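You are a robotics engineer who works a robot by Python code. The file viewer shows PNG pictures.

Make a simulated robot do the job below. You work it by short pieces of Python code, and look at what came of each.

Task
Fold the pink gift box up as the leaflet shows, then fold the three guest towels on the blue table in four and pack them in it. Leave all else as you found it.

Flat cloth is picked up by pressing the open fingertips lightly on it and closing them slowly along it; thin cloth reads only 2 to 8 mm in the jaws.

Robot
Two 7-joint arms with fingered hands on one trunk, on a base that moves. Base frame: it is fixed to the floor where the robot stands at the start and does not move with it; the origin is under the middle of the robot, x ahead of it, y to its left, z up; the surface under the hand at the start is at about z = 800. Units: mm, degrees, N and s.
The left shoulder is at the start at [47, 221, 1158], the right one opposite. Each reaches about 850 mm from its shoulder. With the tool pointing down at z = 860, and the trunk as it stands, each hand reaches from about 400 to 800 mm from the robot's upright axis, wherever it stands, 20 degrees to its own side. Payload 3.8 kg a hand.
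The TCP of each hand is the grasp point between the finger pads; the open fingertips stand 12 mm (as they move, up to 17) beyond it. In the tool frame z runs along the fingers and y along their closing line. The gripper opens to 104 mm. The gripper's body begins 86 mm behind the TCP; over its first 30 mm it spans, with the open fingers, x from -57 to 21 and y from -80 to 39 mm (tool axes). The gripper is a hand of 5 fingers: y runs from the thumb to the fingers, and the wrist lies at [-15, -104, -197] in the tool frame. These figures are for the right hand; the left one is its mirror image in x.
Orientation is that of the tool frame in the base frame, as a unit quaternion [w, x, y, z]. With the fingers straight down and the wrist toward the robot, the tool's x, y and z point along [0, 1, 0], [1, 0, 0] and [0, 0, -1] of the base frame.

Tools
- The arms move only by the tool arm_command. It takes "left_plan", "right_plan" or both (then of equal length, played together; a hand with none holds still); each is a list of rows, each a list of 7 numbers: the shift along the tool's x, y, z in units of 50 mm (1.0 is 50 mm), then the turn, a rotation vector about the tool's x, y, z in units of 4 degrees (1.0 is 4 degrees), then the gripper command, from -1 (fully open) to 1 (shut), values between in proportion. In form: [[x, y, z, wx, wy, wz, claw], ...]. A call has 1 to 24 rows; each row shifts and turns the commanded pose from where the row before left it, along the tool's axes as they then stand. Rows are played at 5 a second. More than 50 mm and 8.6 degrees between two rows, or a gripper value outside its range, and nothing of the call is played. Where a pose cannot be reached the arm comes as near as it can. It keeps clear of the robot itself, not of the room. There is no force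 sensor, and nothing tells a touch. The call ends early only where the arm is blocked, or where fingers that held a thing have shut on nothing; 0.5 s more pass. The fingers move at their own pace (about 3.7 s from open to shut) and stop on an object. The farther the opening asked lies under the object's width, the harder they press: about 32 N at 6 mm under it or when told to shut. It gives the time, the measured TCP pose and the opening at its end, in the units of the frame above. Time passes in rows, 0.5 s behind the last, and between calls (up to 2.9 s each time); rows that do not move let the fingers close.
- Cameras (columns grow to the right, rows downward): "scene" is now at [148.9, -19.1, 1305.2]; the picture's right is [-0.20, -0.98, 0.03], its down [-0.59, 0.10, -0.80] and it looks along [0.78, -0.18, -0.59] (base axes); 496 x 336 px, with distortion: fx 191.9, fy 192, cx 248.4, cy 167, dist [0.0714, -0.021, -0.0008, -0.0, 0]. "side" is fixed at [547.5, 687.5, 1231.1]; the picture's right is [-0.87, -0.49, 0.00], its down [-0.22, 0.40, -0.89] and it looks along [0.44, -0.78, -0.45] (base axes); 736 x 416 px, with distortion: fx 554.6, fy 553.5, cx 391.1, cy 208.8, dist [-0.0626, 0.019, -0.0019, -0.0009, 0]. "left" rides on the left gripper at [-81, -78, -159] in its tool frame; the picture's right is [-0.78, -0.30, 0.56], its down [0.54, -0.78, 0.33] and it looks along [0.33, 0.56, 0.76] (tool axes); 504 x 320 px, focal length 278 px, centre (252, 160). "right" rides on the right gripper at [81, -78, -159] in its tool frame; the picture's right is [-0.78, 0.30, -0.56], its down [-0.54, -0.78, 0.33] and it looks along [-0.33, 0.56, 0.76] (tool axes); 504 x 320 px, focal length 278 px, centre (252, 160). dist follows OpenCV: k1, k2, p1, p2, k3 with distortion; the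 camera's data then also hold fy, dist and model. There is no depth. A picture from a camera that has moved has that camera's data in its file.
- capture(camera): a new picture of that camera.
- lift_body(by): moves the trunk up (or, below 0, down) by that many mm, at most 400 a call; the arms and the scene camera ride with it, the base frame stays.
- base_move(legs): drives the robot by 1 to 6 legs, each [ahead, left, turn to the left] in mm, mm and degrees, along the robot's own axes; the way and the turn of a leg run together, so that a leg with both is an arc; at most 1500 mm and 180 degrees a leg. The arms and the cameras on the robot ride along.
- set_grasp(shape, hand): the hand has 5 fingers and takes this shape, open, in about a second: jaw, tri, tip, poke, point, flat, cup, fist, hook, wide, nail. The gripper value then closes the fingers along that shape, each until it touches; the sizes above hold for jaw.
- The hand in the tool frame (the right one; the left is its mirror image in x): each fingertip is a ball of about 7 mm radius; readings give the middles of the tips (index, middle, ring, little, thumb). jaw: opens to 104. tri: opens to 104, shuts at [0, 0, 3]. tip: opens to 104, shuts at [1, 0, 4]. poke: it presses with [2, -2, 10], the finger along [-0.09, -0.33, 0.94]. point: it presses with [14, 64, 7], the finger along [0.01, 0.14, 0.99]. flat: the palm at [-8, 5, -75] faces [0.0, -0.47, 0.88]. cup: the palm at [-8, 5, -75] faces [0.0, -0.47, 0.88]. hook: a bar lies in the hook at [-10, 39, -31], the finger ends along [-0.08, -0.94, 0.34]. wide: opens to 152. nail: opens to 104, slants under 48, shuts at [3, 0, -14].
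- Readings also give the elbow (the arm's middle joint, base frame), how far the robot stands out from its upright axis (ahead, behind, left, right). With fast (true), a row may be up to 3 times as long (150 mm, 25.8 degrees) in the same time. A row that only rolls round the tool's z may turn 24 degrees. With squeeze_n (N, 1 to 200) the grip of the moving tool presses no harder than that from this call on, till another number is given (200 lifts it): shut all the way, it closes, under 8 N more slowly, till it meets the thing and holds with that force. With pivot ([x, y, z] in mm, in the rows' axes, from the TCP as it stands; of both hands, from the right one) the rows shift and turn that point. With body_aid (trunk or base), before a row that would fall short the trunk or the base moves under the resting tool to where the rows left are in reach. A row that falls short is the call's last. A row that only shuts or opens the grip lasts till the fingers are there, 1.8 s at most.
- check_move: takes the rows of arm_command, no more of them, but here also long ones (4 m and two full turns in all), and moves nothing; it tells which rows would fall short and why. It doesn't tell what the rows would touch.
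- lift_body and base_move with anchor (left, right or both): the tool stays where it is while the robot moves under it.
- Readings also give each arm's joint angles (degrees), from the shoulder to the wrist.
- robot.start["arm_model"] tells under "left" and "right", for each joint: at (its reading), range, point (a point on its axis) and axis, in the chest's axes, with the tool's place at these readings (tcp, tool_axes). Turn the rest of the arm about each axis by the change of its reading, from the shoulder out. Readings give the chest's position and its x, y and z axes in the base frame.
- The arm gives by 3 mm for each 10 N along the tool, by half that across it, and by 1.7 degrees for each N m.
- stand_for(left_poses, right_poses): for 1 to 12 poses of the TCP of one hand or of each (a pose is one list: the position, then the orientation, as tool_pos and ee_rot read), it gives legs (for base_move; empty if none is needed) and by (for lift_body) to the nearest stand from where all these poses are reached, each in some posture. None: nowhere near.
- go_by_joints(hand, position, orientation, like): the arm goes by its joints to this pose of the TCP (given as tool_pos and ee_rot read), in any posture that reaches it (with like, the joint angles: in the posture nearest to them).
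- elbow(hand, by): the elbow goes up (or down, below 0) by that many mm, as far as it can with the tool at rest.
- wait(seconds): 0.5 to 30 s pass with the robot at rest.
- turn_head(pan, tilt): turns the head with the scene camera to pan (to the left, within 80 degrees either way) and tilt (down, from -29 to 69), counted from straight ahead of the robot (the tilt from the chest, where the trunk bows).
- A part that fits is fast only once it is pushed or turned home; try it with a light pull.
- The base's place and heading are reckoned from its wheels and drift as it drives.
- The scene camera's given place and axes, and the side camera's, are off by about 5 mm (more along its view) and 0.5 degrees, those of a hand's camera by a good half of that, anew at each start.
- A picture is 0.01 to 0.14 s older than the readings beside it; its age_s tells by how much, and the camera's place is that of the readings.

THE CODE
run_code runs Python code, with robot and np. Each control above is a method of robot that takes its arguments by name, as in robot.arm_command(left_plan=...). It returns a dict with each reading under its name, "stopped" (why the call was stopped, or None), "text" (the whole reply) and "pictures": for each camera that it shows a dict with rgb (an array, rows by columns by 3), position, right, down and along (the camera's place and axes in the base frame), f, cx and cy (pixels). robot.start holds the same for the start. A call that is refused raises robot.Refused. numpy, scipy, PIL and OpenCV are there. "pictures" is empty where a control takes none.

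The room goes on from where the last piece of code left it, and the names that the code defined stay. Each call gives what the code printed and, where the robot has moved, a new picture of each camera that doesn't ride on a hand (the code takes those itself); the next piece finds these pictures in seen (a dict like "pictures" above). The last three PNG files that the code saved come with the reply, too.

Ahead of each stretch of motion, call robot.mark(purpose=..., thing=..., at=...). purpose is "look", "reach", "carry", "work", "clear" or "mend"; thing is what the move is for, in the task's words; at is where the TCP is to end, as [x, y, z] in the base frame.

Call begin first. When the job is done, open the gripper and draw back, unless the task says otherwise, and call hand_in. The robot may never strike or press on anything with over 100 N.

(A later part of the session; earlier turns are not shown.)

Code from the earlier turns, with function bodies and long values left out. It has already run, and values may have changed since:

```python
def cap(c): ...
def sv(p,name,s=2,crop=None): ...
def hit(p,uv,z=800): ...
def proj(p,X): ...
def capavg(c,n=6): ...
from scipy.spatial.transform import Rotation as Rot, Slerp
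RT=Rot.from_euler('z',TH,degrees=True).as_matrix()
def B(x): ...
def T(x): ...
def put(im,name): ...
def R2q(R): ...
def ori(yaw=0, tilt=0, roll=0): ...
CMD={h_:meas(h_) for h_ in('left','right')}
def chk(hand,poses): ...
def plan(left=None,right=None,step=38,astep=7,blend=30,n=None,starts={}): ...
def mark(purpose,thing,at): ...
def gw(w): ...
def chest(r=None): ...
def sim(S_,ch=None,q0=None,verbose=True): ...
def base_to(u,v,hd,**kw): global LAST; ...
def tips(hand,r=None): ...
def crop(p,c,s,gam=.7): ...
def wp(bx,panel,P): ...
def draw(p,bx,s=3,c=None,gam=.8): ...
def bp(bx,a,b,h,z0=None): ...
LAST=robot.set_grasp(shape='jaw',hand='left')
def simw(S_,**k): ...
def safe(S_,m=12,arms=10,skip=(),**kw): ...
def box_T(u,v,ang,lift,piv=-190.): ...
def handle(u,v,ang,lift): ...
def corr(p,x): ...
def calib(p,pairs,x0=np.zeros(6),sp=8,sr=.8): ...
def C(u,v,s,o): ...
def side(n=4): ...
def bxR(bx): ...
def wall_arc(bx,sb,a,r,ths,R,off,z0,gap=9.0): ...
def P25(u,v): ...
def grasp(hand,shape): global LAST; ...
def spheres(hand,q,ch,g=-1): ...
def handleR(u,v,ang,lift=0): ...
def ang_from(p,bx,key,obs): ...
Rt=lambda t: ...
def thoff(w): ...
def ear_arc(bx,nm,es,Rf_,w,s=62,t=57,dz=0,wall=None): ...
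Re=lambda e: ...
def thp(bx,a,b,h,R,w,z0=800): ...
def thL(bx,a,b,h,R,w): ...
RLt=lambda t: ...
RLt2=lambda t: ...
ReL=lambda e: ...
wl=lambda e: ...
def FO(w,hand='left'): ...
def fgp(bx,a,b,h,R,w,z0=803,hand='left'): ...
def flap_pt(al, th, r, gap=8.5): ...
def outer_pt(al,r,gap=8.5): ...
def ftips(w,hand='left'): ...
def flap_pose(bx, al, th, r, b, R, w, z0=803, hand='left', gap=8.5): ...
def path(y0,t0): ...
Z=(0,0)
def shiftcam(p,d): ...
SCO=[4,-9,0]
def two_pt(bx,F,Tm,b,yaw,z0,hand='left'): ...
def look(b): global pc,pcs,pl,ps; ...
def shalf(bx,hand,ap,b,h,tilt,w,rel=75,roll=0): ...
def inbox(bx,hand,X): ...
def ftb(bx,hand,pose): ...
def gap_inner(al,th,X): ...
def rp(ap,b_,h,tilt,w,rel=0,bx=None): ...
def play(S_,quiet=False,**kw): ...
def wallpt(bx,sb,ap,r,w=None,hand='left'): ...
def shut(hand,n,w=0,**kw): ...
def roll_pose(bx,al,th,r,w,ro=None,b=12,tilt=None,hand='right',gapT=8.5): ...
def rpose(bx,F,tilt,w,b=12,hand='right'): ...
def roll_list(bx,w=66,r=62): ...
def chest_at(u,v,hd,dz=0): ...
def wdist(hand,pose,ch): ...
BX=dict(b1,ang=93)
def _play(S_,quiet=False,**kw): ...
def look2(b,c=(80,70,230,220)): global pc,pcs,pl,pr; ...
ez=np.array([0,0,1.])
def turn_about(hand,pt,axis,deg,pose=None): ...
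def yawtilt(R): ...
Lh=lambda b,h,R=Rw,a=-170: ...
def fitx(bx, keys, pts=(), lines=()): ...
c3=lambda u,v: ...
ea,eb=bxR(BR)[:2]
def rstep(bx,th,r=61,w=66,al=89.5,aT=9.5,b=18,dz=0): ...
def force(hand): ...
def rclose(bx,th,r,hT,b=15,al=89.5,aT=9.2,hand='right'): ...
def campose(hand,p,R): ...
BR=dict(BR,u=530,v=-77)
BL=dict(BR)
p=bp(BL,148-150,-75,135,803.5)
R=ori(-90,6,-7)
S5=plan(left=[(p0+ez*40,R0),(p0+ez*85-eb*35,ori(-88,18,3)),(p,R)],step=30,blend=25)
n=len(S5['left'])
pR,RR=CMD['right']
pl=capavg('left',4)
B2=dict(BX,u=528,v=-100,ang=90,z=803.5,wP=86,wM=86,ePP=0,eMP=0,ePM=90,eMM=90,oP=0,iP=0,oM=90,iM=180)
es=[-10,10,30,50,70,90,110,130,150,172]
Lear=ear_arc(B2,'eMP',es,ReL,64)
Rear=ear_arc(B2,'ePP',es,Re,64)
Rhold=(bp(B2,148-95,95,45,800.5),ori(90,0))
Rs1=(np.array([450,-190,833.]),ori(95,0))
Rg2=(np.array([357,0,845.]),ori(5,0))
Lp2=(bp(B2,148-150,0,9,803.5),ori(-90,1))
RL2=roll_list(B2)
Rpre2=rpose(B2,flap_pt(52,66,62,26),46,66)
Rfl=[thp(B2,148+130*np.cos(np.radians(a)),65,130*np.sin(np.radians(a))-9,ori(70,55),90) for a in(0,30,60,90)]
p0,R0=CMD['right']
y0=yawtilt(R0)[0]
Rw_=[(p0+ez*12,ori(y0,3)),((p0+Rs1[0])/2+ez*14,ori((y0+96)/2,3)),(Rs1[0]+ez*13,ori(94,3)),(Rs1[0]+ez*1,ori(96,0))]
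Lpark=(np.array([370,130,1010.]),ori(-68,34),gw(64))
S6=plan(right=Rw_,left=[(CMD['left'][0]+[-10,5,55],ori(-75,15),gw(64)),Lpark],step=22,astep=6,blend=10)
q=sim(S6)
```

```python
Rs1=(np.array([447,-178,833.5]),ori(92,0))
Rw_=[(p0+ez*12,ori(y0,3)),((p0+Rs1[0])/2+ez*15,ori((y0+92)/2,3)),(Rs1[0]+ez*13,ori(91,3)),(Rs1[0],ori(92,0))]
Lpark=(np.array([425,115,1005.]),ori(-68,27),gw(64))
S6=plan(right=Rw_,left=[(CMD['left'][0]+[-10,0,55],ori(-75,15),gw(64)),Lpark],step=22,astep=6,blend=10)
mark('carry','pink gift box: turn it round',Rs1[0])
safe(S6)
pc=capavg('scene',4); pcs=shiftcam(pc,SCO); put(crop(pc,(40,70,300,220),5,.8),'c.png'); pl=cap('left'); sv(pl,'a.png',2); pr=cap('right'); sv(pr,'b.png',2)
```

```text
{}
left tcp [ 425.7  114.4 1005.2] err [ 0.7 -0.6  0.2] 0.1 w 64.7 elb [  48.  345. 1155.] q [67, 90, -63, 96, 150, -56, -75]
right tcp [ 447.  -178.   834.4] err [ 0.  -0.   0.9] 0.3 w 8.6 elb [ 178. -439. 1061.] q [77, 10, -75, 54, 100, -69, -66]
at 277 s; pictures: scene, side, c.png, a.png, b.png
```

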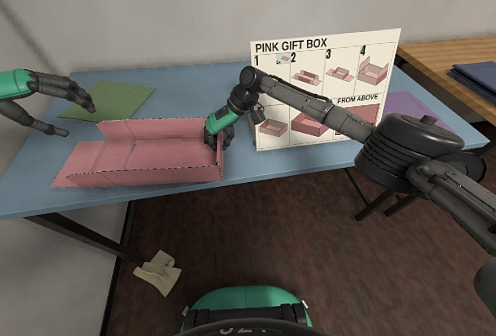

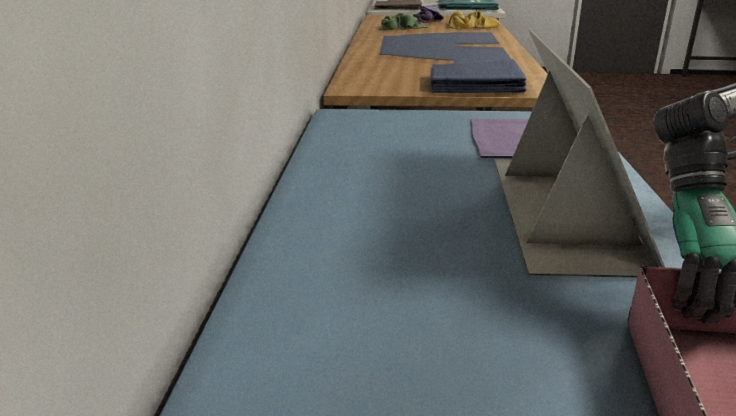

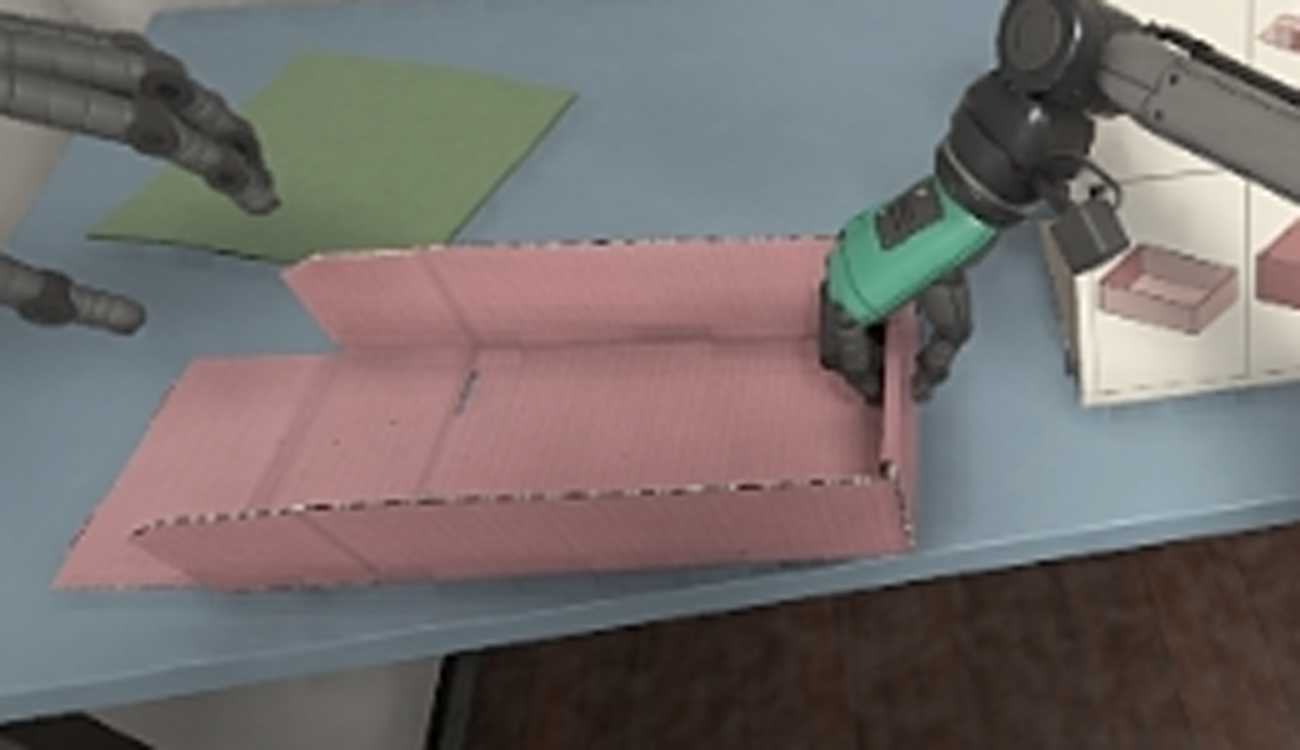

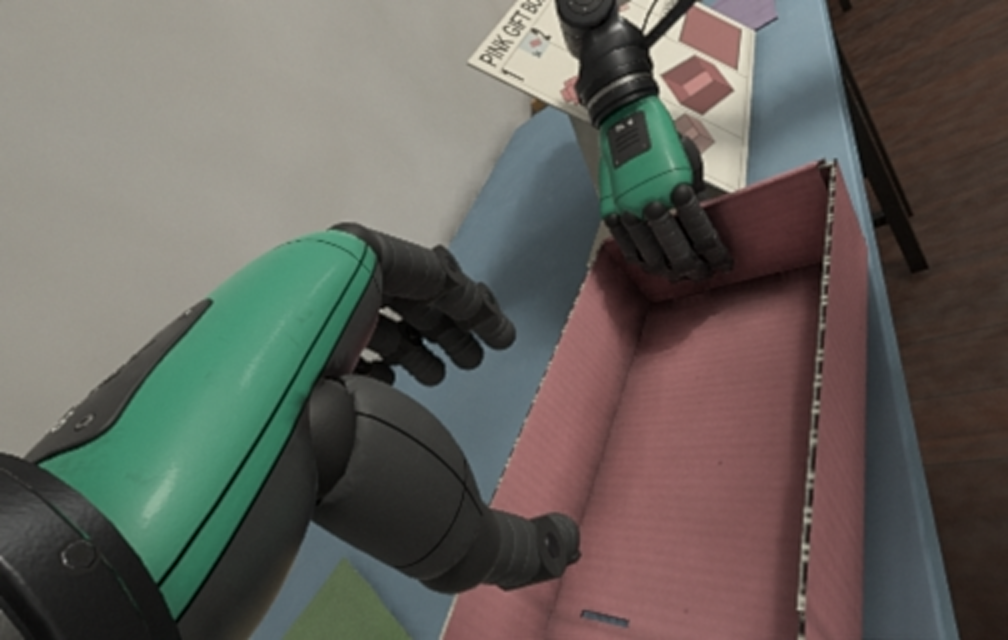

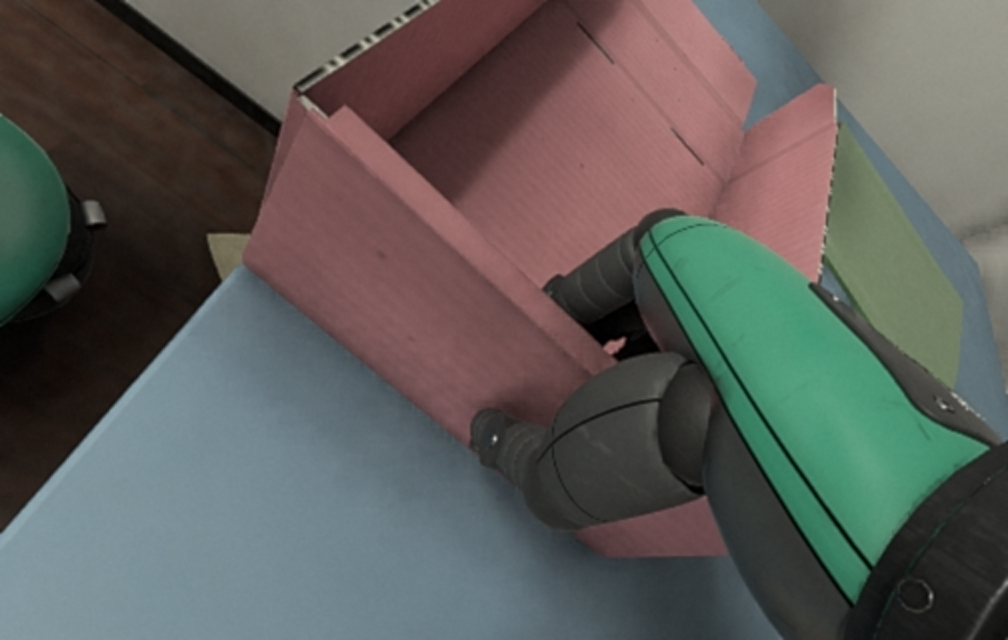

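```python
put(crop(pc,(110,230,210,310),11,.7),'a.png')
print([T(hit(pcs,uv,z)).round() for uv,z in(((158,274),20),((133,272),5),((166,296),5),((160,251),10),((181,270),5))])
def R2q(R):
    x,y,z,w=Rot.from_matrix(RT@R).as_quat(); return [float(w),float(x),float(y),float(z)]
def pose7(p,R): return [float(x) for x in B(p)]+R2q(R)
for z in(20,50,80,120,160):
    for tl in(-25,0):
        for h_ in('left','right'):
            try: r=robot.stand_for(**{h_+'_poses':[pose7([280,120,z],ori(0,tl))]}); print(z,tl,h_,r['text'].replace('\n',' | ')[:200])
            except Exception as e: print(z,tl,h_,e)
print([k for k in robot.start.keys()])
```

```text
[array([304., 281.,  20.]), array([346., 426.,   5.]), array([192., 233.,   5.]), array([430., 287.,  10.]), array([302., 160.,   5.])]
20 -25 left legs: None | by: None
20 -25 right legs: None | by: None
20 0 left legs: None | by: None
20 0 right legs: None | by: None
50 -25 left legs: None | by: None
50 -25 right legs: None | by: None
50 0 left legs: None | by: None
50 0 right legs: None | by: None
80 -25 left legs: None | by: None
80 -25 right legs: None | by: None
80 0 left legs: None | by: None
80 0 right legs: None | by: None
120 -25 left legs: [[75.0, 75.0, 0.0]] | by: -200.0
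120 -25 right legs: [[0.0, 225.0, 0.0], [0.0, 0.0, 60.0]] | by: -200.0
120 0 left legs: None | by: None
120 0 right legs: None | by: None
160 -25 left legs: [[75.0, 75.0, 0.0]] | by: -200.0
160 -25 right legs: [[0.0, 225.0, 0.0], [0.0, 0.0, 60.0]] | by: -200.0
160 0 left legs: [[75.0, 75.0, 0.0]] | by: -200.0
160 0 right legs: [[-75.0, 300.0, 0.0], [0.0, 0.0, 30.0]] | by: -200.0
['stopped', 'text', 'clock', 'left_tool_pos', 'left_ee_rot', 'left_width', 'left_shape', 'left_fingertips', 'left_joint angles', 'left_elbow', 'right_tool_pos', 'right_ee_rot', 'right_width', 'right_shape', 'right_fingertips', 'right_joint angles', 'right_elbow', 'trunk travel left (down, up)', 'robot x, y, heading', 'stands out', 'chest position', 'chest axes', 'head pan, tilt', 'pictures', 'arm_model']
at 277 s; pictures: scene, side, a.png
```

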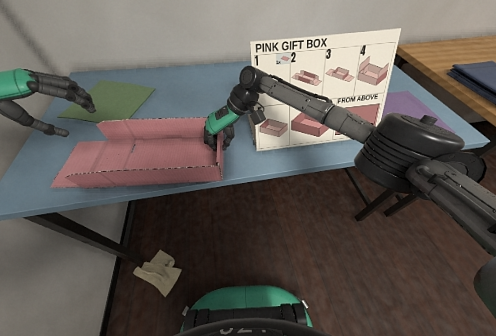

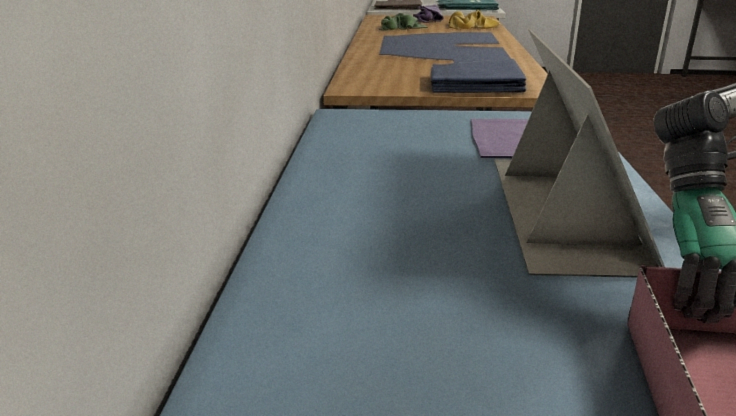

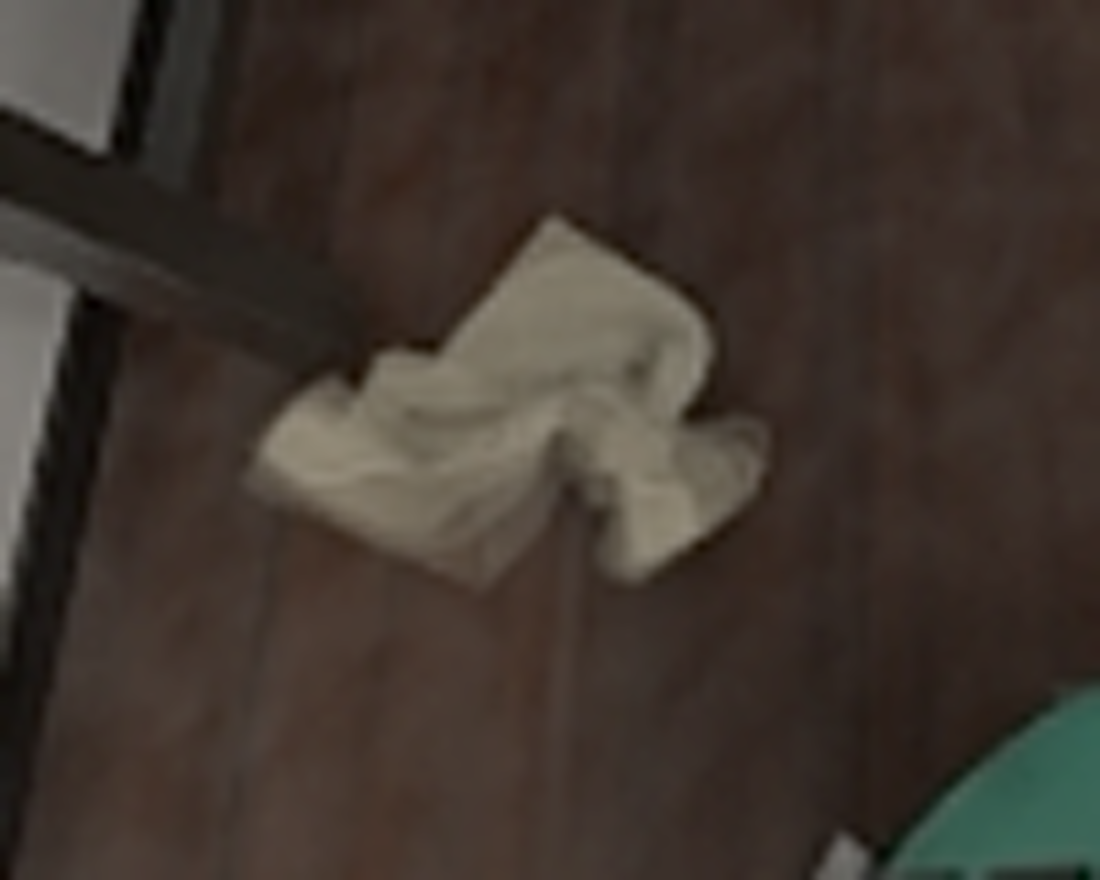

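```python
pl0=capavg('left',4); FLOORPIC=dict(pcs)
mark('clear','pink gift box',CMD['right'][0])
shut('right',25,w=34)
pl=capavg('left',4); pr=cap('right')
put(np.hstack([crop(pl0,(290,70,440,170),5,.6),crop(pl,(290,70,440,170),5,.6)]),'a.png'); sv(pr,'b.png',2)
print(LAST['right_fingertips'])
```

```text
left tcp [ 426.2  114.6 1004.9] err [ 1.2 -0.4 -0.1] 0.1 w 64.7 elb [  48.  345. 1155.] q [67, 90, -63, 96, 150, -56, -75]
right tcp [ 447.4 -178.7  833. ] err [ 0.4 -0.7 -0.5] 0.3 w 35.0 elb [ 178. -439. 1061.] q [77, 10, -75, 54, 100, -69, -66]
[[5.9, 25.0, 4.5], [-11.3, 24.2, 4.2], [-27.3, 23.6, 0.2], [-43.0, 26.7, -12.1], [0.8, -25.6, 2.9]]
at 278 s; pictures: scene, side, a.png, b.png
```

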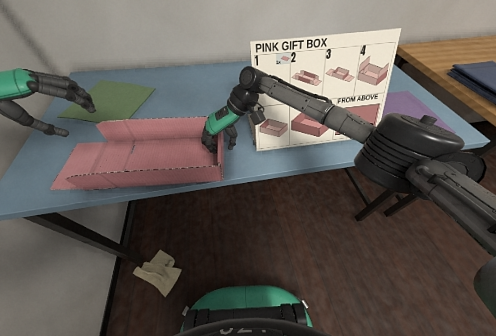

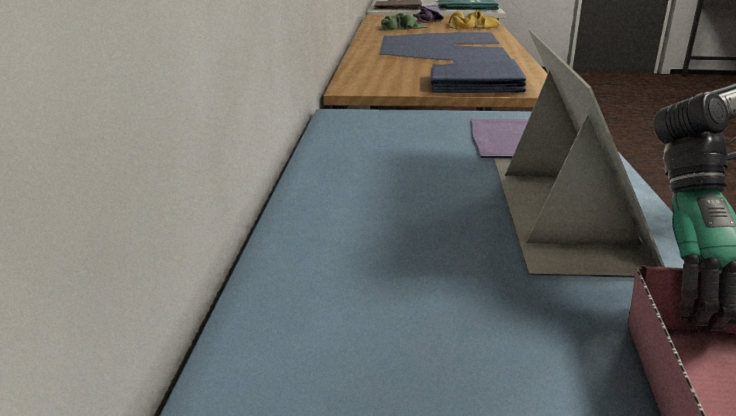

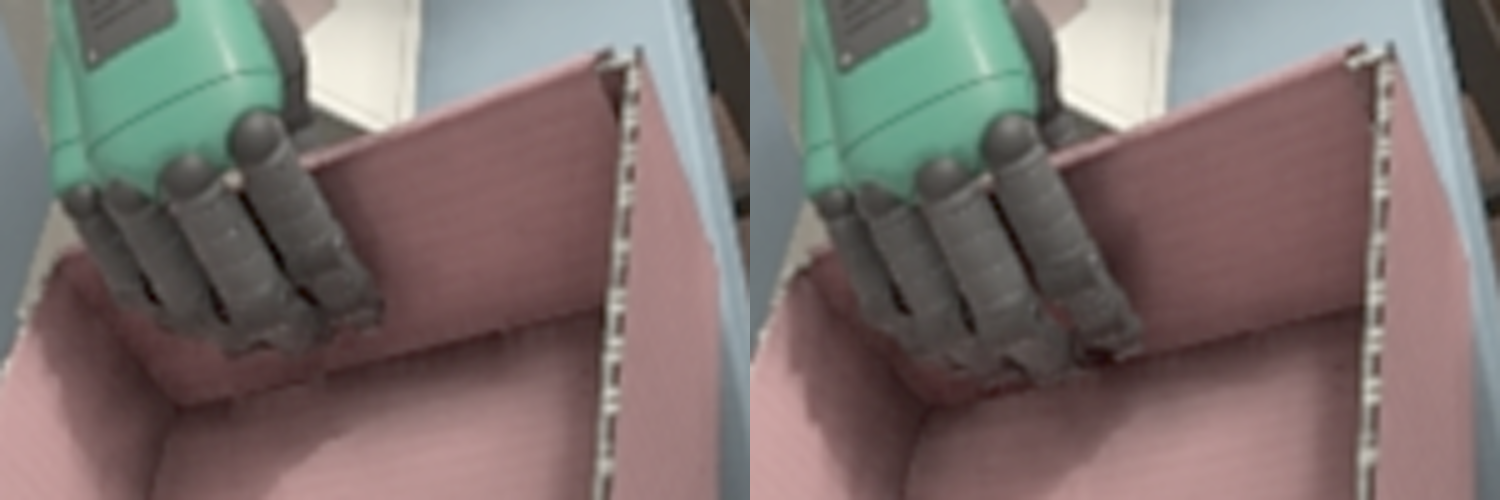

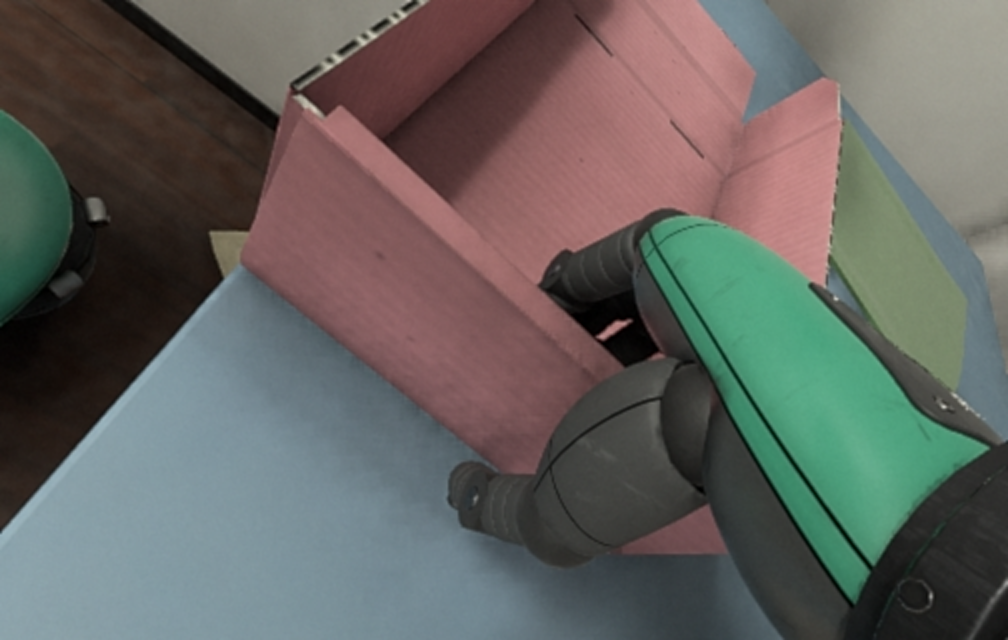

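```python
pc=capavg('scene',4); pcs=shiftcam(pc,SCO)
c5=lambda u,v: C(u,v,5,(40,70)); c2=lambda u,v: C(u,v,2,Z)
B2=dict(BX,u=465,v=-35,ang=-5,z=803.5,wP=85,wM=85,ePP=0,eMP=0,ePM=90,eMM=90,oP=0,iP=0,oM=90,iM=180)
obs=[(pcs,'b',(321,86),c5(53,587)),(pcs,'b',(321,-86),c5(192,360)),(pcs,'b',(142.7,-66.5),c5(476,372)),(pcs,'b',(142.7,-30.5),c5(461,412)),(pcs,'b',(-145.5,93,-3),c5(912,550)),(pcs,'wP',(145,175),c5(298,511)),(pcs,'wM',(145,-175),c5(420,250)),
(pl,'b',(142.7,-66.5),c2(583,613)),(pl,'b',(142.7,-30.5),c2(628,623))]
B2=fitx(B2,['u','v','ang','wP','wM'],obs)
put(draw(pcs,B2,5,(40,70,300,220)),'c.png'); put(draw(pl,B2,3),'a.png')
print('green',[T(hit(pcs,c5(*uv),806)).round() for uv in((87,237),(305,50),(578,94))])
```

```text
{'u': 459.6, 'v': -33.1, 'ang': -6.4, 'wP': 81.8, 'wM': 90.8} res px [-0.2  0.3  0.8  0.1  0.5 -0.1  0.3  0.2  1.   0.2 -0.3 -0.1  0.   0.
 -0.7  0.5  0.3  0.1]
green [array([720., 383., 806.]), array([959., 298., 806.]), array([860.,  66., 806.])]
at 278 s; pictures: c.png, a.png
```

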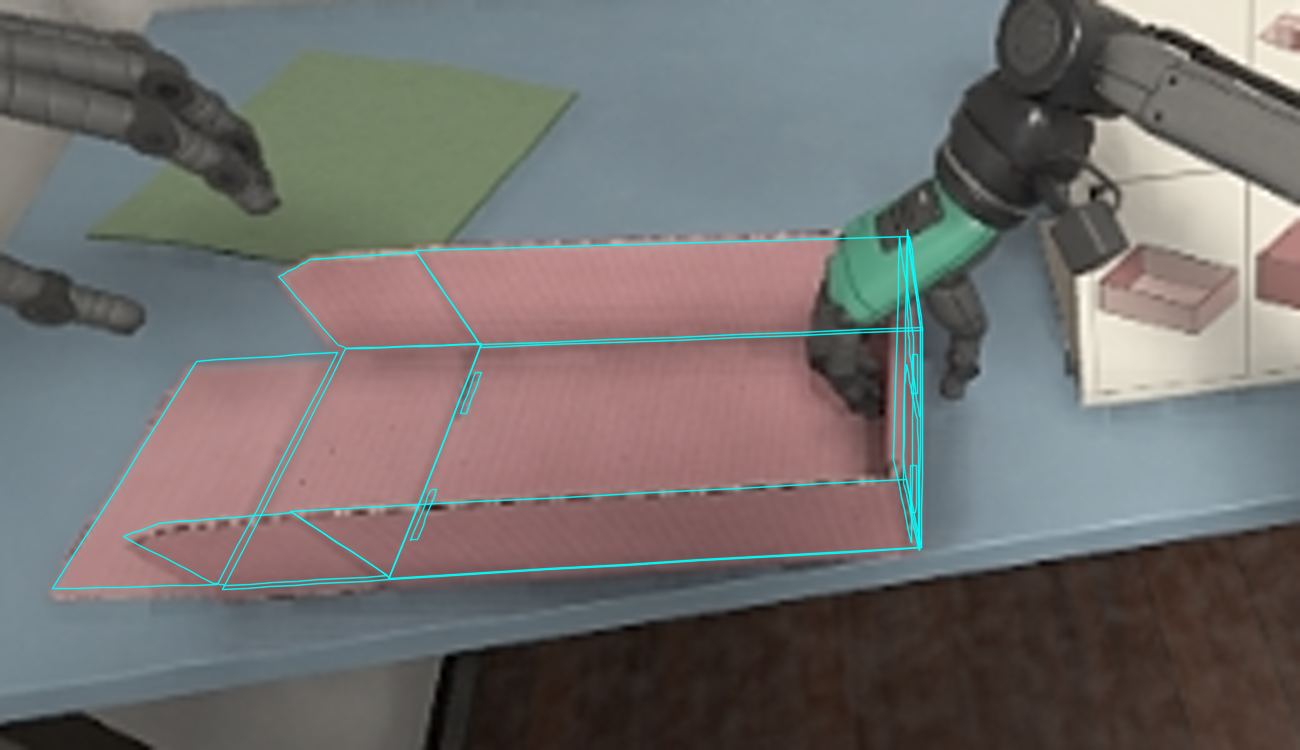

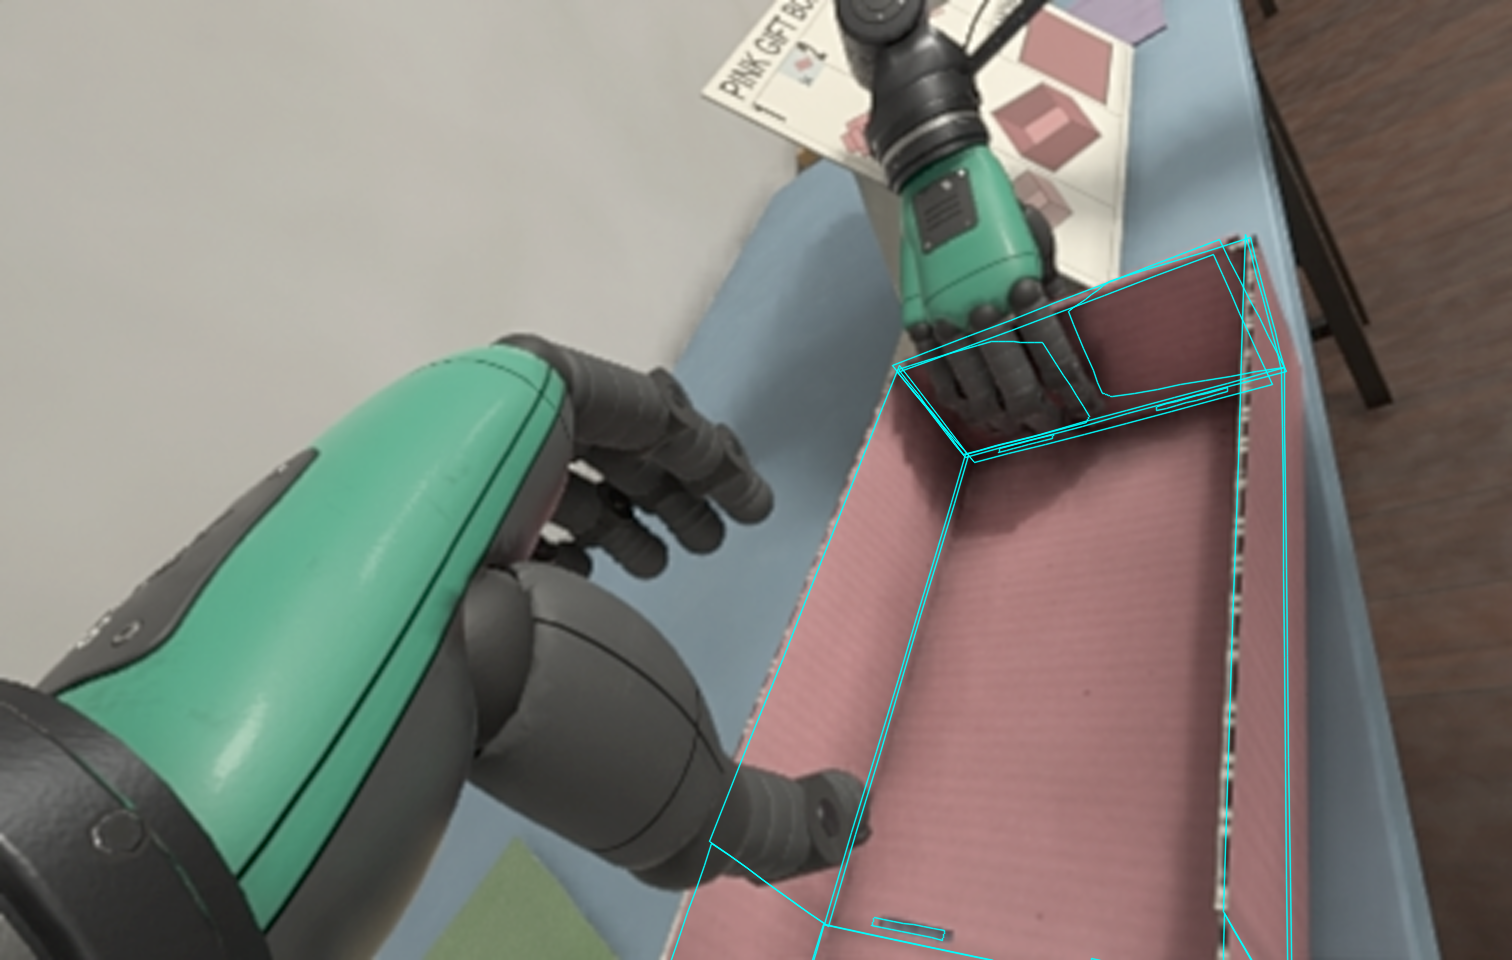

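```python
B2=dict(B2,wP=83,wM=85)
Rg2=(wallpt(B2,1,-78,44,hand='right'),ori(B2['ang'],4)); p0,R0=CMD['right']
W=[(p0+ez*78,ori(88,0),gw(36)),((p0+Rg2[0])/2*[1,1,0]+[0,0,925],ori(43,2),gw(36)),(Rg2[0]+ez*65,Rg2[1],gw(36)),(Rg2[0],Rg2[1],gw(30))]
S7=plan(right=W,step=36,astep=7.5,blend=30)
for s in S7['right']: print(ftb(B2,'right',s)[[1,4]].round().tolist())
BT=dict(B2,u=528,v=-60,ang=90); Rh=(wallpt(BT,1,-78,44,hand='right'),ori(90,2))
print(Rg2[0],Rh[0]); q=sim(S7)
S8=plan(right=[Rh],starts={'right':(Rg2[0],Rg2[1],1.)},step=20,astep=6); q=sim(S8,q0=q)
print(chk('right',W+[((Rg2[0]+Rh[0])/2,ori(42,3)),Rh]))
```

```text
[[-268.0, -11.0, 50.0], [-318.0, -7.0, 51.0]]
[[-267.0, -12.0, 85.0], [-318.0, -6.0, 87.0]]
[[-254.0, -8.0, 107.0], [-304.0, 4.0, 108.0]]
[[-238.0, -3.0, 111.0], [-286.0, 16.0, 112.0]]
[[-222.0, 2.0, 113.0], [-268.0, 27.0, 114.0]]
[[-207.0, 8.0, 116.0], [-249.0, 38.0, 116.0]]
[[-192.0, 14.0, 118.0], [-230.0, 50.0, 118.0]]
[[-178.0, 20.0, 119.0], [-211.0, 60.0, 119.0]]
[[-165.0, 27.0, 119.0], [-192.0, 71.0, 119.0]]
[[-152.0, 33.0, 118.0], [-173.0, 80.0, 117.0]]
[[-139.0, 40.0, 116.0], [-155.0, 90.0, 115.0]]
[[-127.0, 48.0, 114.0], [-136.0, 99.0, 112.0]]
[[-114.0, 55.0, 112.0], [-116.0, 107.0, 110.0]]
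[[-102.0, 64.0, 108.0], [-97.0, 115.0, 106.0]]
[[-90.0, 73.0, 89.0], [-79.0, 122.0, 86.0]]
[[-89.0, 75.0, 58.0], [-78.0, 121.0, 57.0]]
[[-89.0, 75.0, 43.0], [-78.0, 120.0, 41.0]]
[370.1504596   47.37235498 845.67203067] [ 458.         -157.86225111  845.67203067]
17 rows {'right ik': (-13, 16, ''), 'right stand': (53, 0, 'wrist'), 'right table': (108, 16, 'knuck'), 'right wall': (309, 14, 'cam'), 'arms': (43, 13, 'fing/knuck')}
   right [ 74. -22. -90.  64.  25. -86.  87.] elbow [ 164. -276. 1053.]
18 rows {'right ik': (0, 17, ''), 'right stand': (42, 17, 'j6'), 'right table': (111, 1, 'knuck'), 'right wall': (318, 0, 'cam'), 'arms': (82, 0, 'fing/knuck')}
   right [ 79.   7. -77.  50. 104. -67. -65.] elbow [ 185. -426. 1071.]
every row is in reach
right fingertips at the last pose, as now bent (base frame): [[463.0, 91.0, 842.0], [478.0, 98.0, 842.0], [493.0, 105.0, 846.0], [506.0, 114.0, 858.0], [491.0, 49.0, 841.0]]
at 278 s; pictures: scene, side
```

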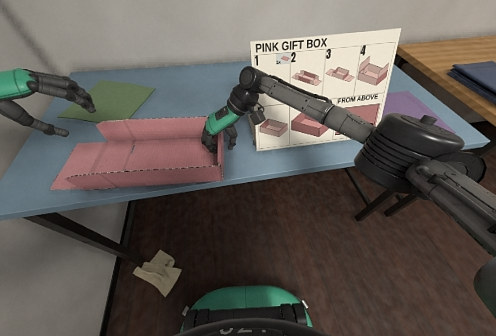

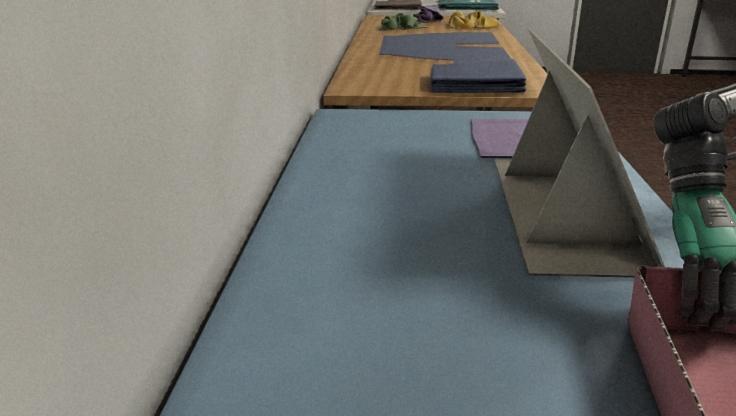

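```python
mark('reach','pink gift box',Rg2[0])
safe(S7,skip=('right ik',),quiet=True,squeeze_n=26)
shut('right',26)
print(inbox(B2,'right',tips('right')).round())
pc=capavg('scene',4); pcs=shiftcam(pc,SCO); put(draw(pcs,B2,5,(40,70,300,220)),'c.png')
```

```text
{}

left tcp [ 426.1  114.6 1004.8] err [ 1.1 -0.4 -0.2] 0.1 w 64.7 elb [  48.  345. 1154.] q [67, 90, -63, 96, 150, -56, -75]
right tcp [370.8  47.8 845.8] err [0.6 0.4 0.1] 0.1 w 0.0 elb [ 167. -271. 1065.] q [77, -23, -93, 64, 30, -85, 89]
[[ -71.   94.   41.]
 [ -88.   93.   43.]
 [-106.   95.   44.]
 [-120.   95.   57.]
 [ -77.  106.   42.]]
at 283 s; pictures: scene, side, c.png
```

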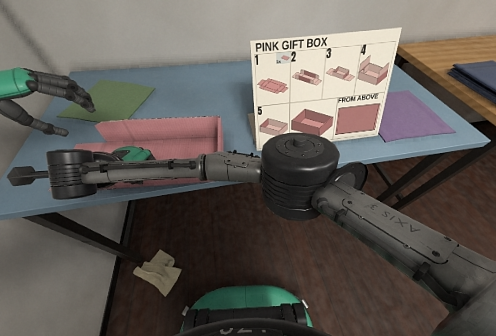

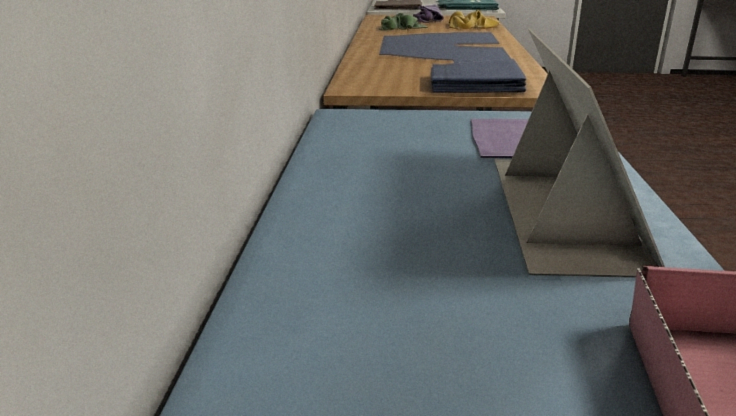

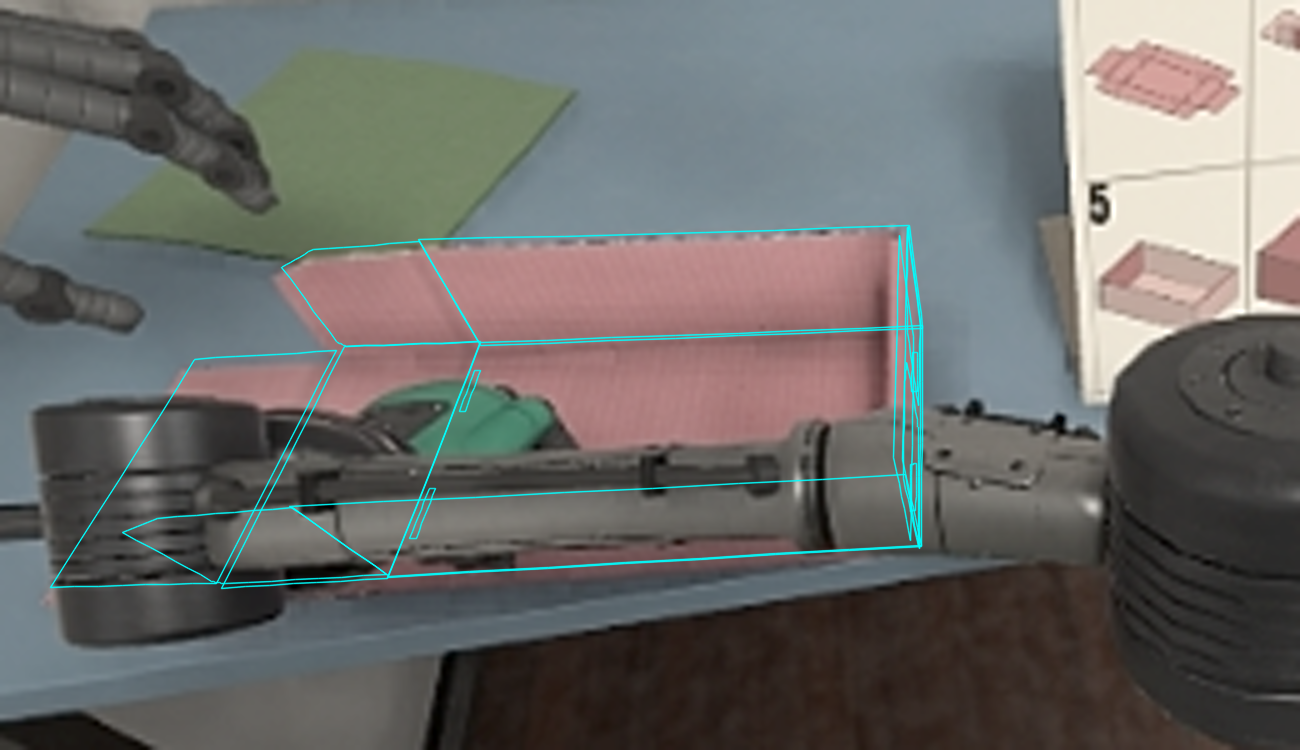

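```python
Rh=(np.array([458,-158,846.]),ori(89,2))
mark('carry','pink gift box: turn it round',Rh[0])
safe(plan(right=[Rh],step=20,astep=6),skip=('right ik',))
B2=dict(B2,u=528,v=-60,ang=90)
look2(B2,(130,80,280,230))
```

```text
{}
left tcp [ 426.1  114.5 1004.8] err [ 1.1 -0.5 -0.2] 0.1 w 64.7 elb [  48.  345. 1155.] q [67, 90, -63, 96, 150, -56, -75]
right tcp [ 458.5 -158.4  846.2] err [ 0.5 -0.4  0.2] 0.3 w 0.0 elb [ 184. -430. 1072.] q [79, 8, -78, 51, 105, -66, -64]
R tips [[-72.0, 93.0, 41.0], [-88.0, 95.0, 43.0], [-106.0, 100.0, 47.0], [-120.0, 100.0, 59.0], [-77.0, 105.0, 44.0]]
at 288 s; pictures: scene, side, a.png, b.png, c.png
```

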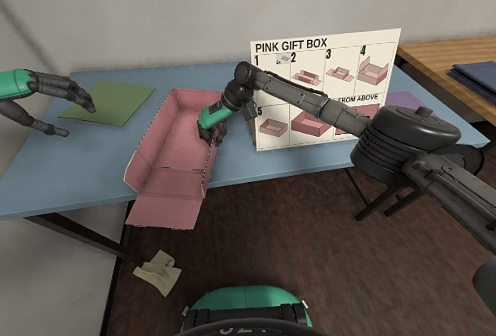

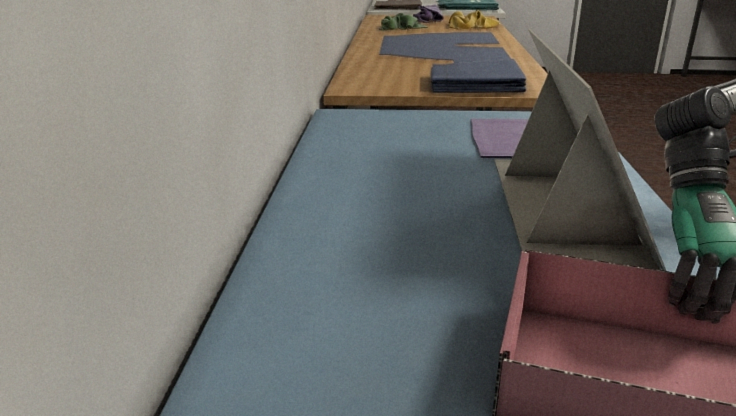

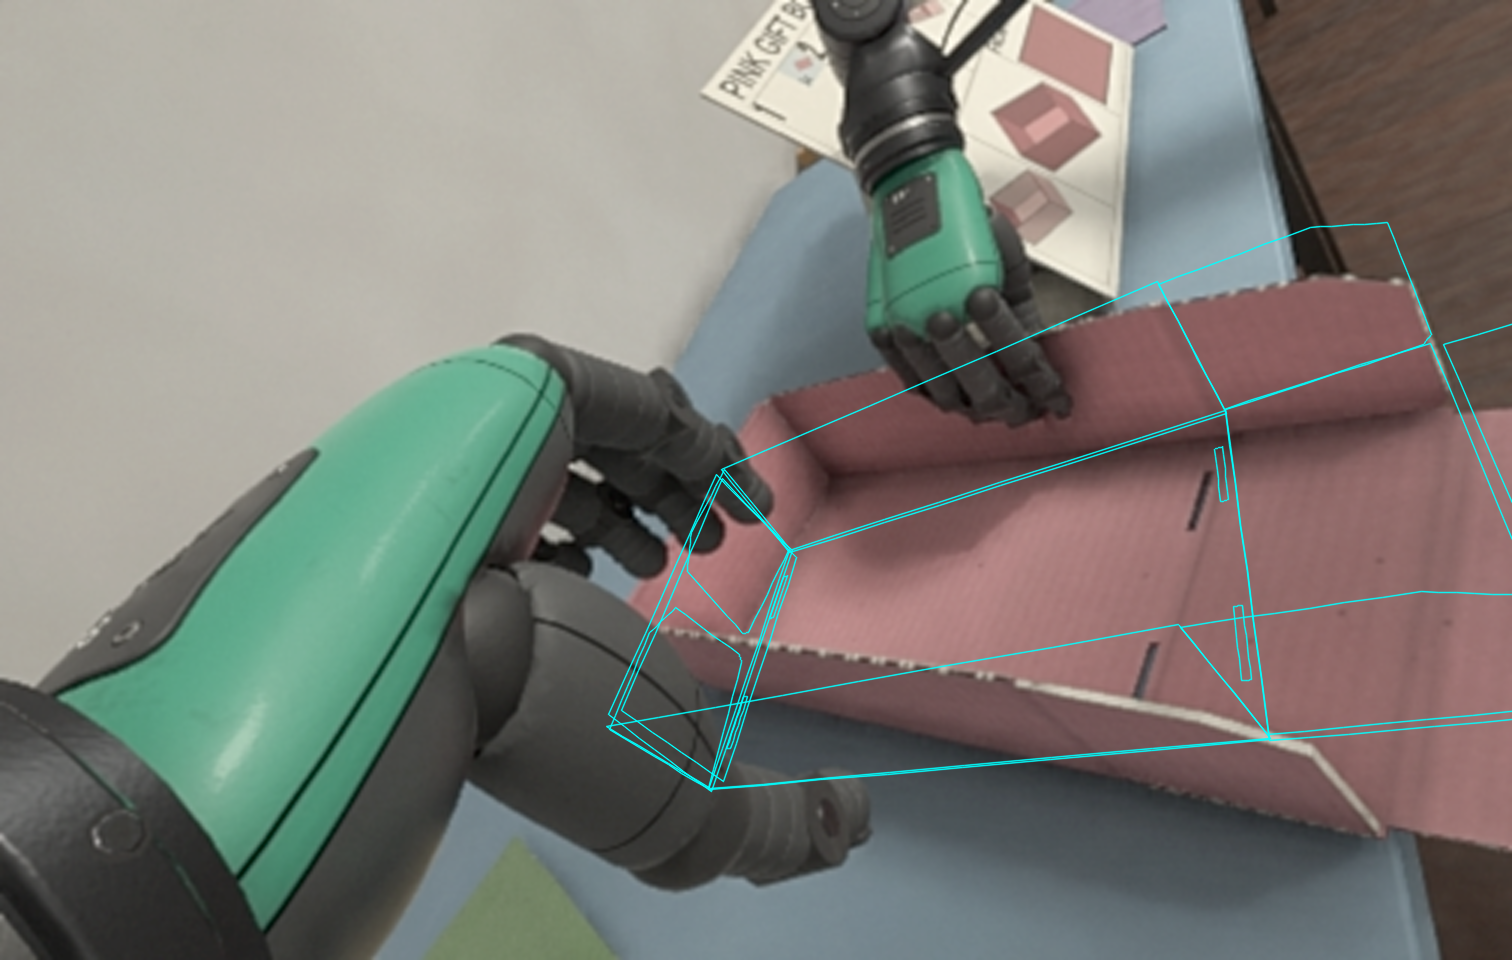

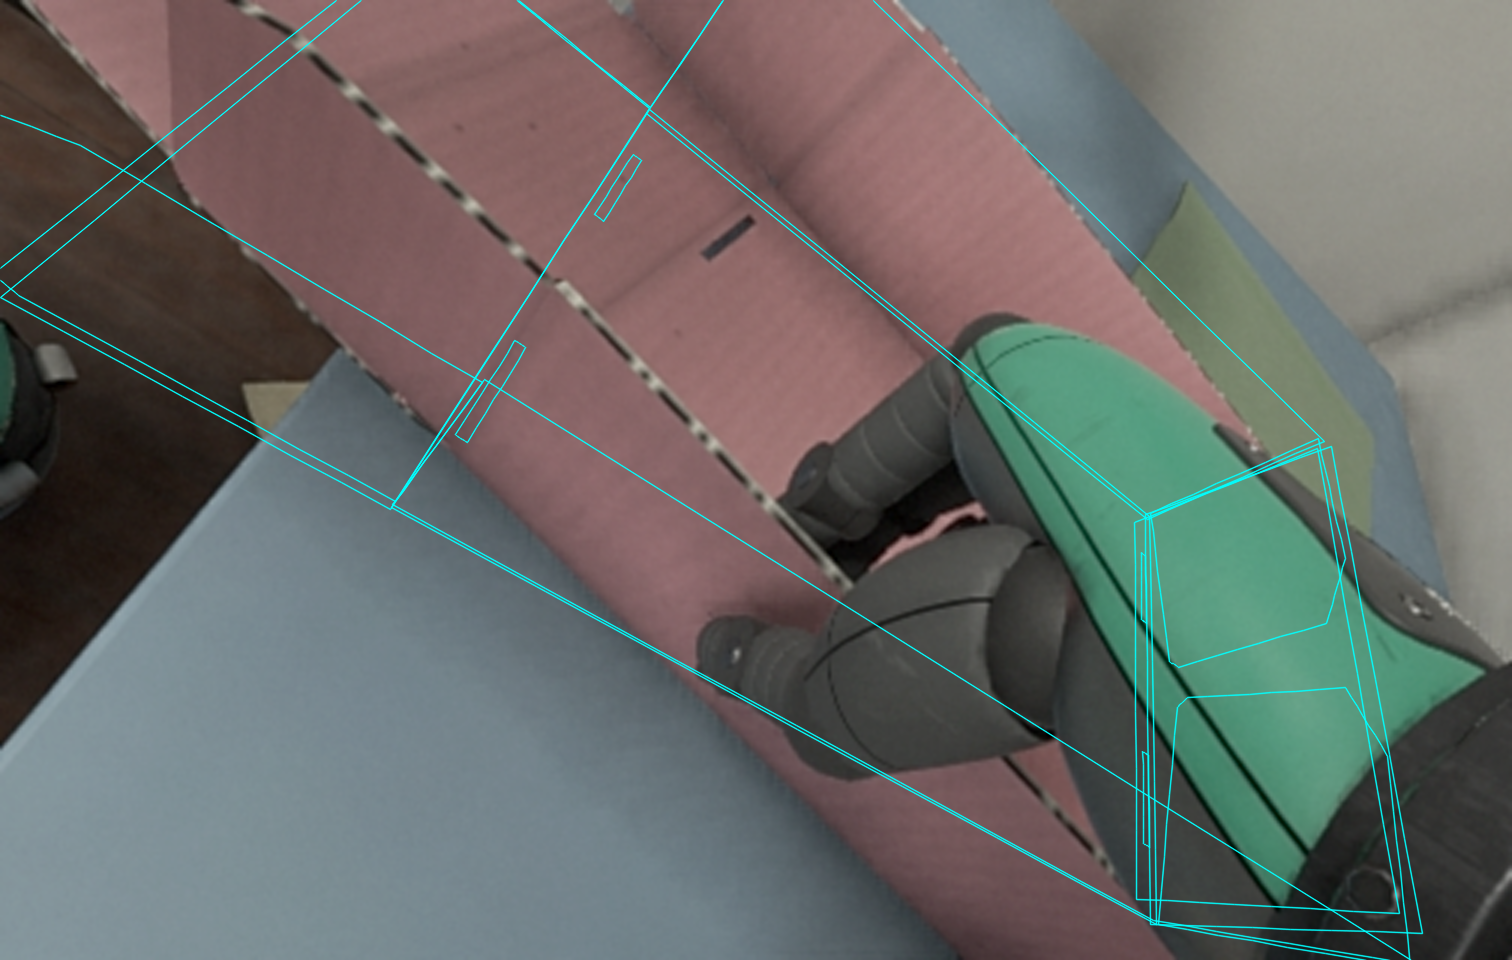

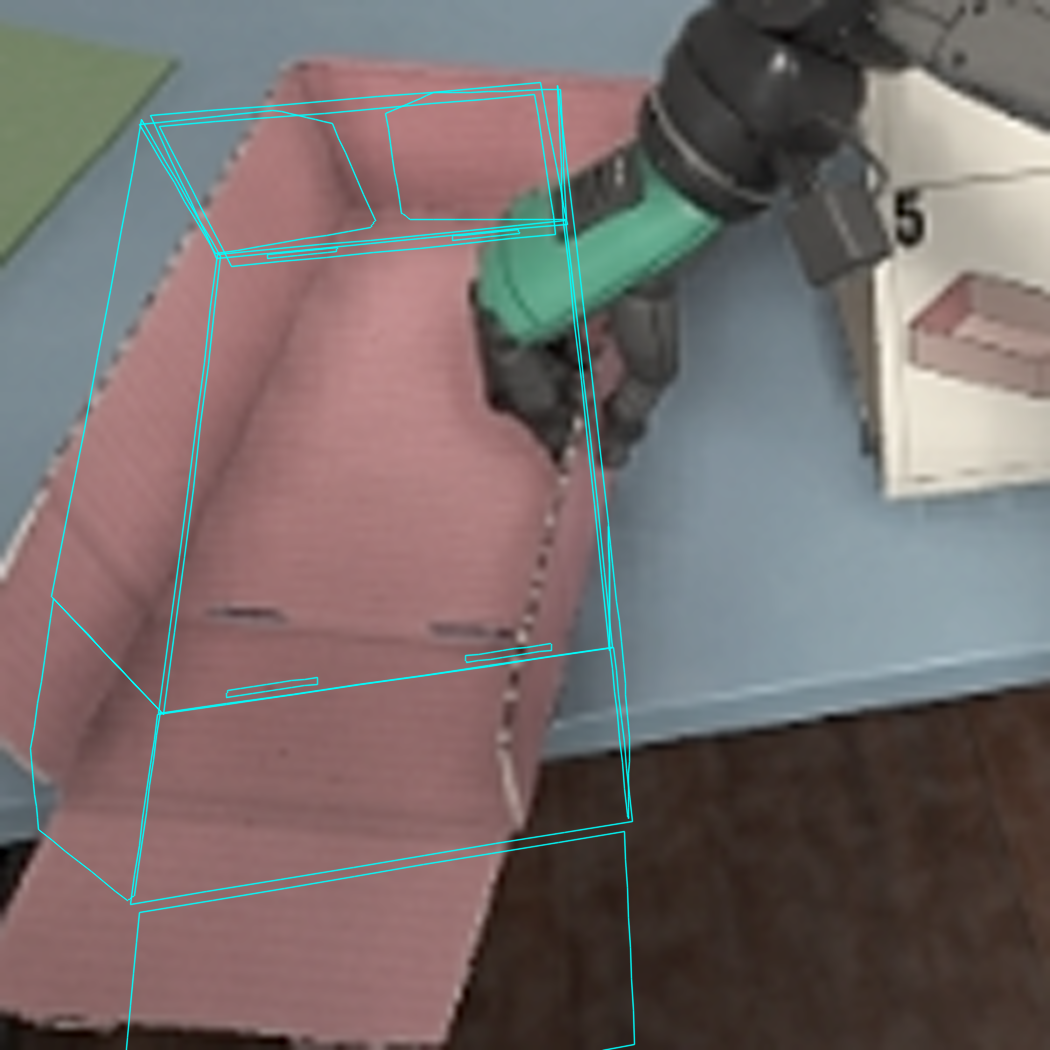

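```python
c7=lambda u,v: C(u,v,7,(130,80))
obs=[(pl,'b',(142.7,66.5),c3(1209,472)),(pl,'b',(142.7,30.5),c3(1192,530)),(pl,'b',(142.7,-30.5),c3(1153,644)),(pl,'b',(-136,91),c3(830,478)),(pl,'eMP',(231,-158,-1.5),c3(1383,833)),(pl,'ePP',(231,158,-1.5),c3(1410,283)),(pl,'wM',(145,-175),c3(1018,686)),
(pcs,'b',(142.7,-66.5),c7(218,612)),(pcs,'b',(142.7,30.5),c7(432,628)),(pcs,'b',(321,86),c7(443,1045))]
B2=fitx(dict(B2,ang=74,v=-70,u=550),['u','v','ang','wP','wM'],obs)
print(inbox(B2,'right',tips('right')).round())
put(draw(pl,B2,3),'a.png')
```

```text
{'u': 545.1, 'v': -85.9, 'ang': 74.0, 'wP': 86.1, 'wM': 81.0} res px [  0.7   0.3   0.7   0.4   2.8  -0.4   1.2   1.8 -21.  -25.8  -2.4  -0.2
  -0.2   1.8  -1.5   1.   -0.3   1.3   0.1   2.5]
[[ -77.   90.   41.]
 [ -94.   88.   43.]
 [-111.   88.   47.]
 [-125.   83.   59.]
 [ -85.  100.   44.]]
at 288 s; pictures: a.png
```

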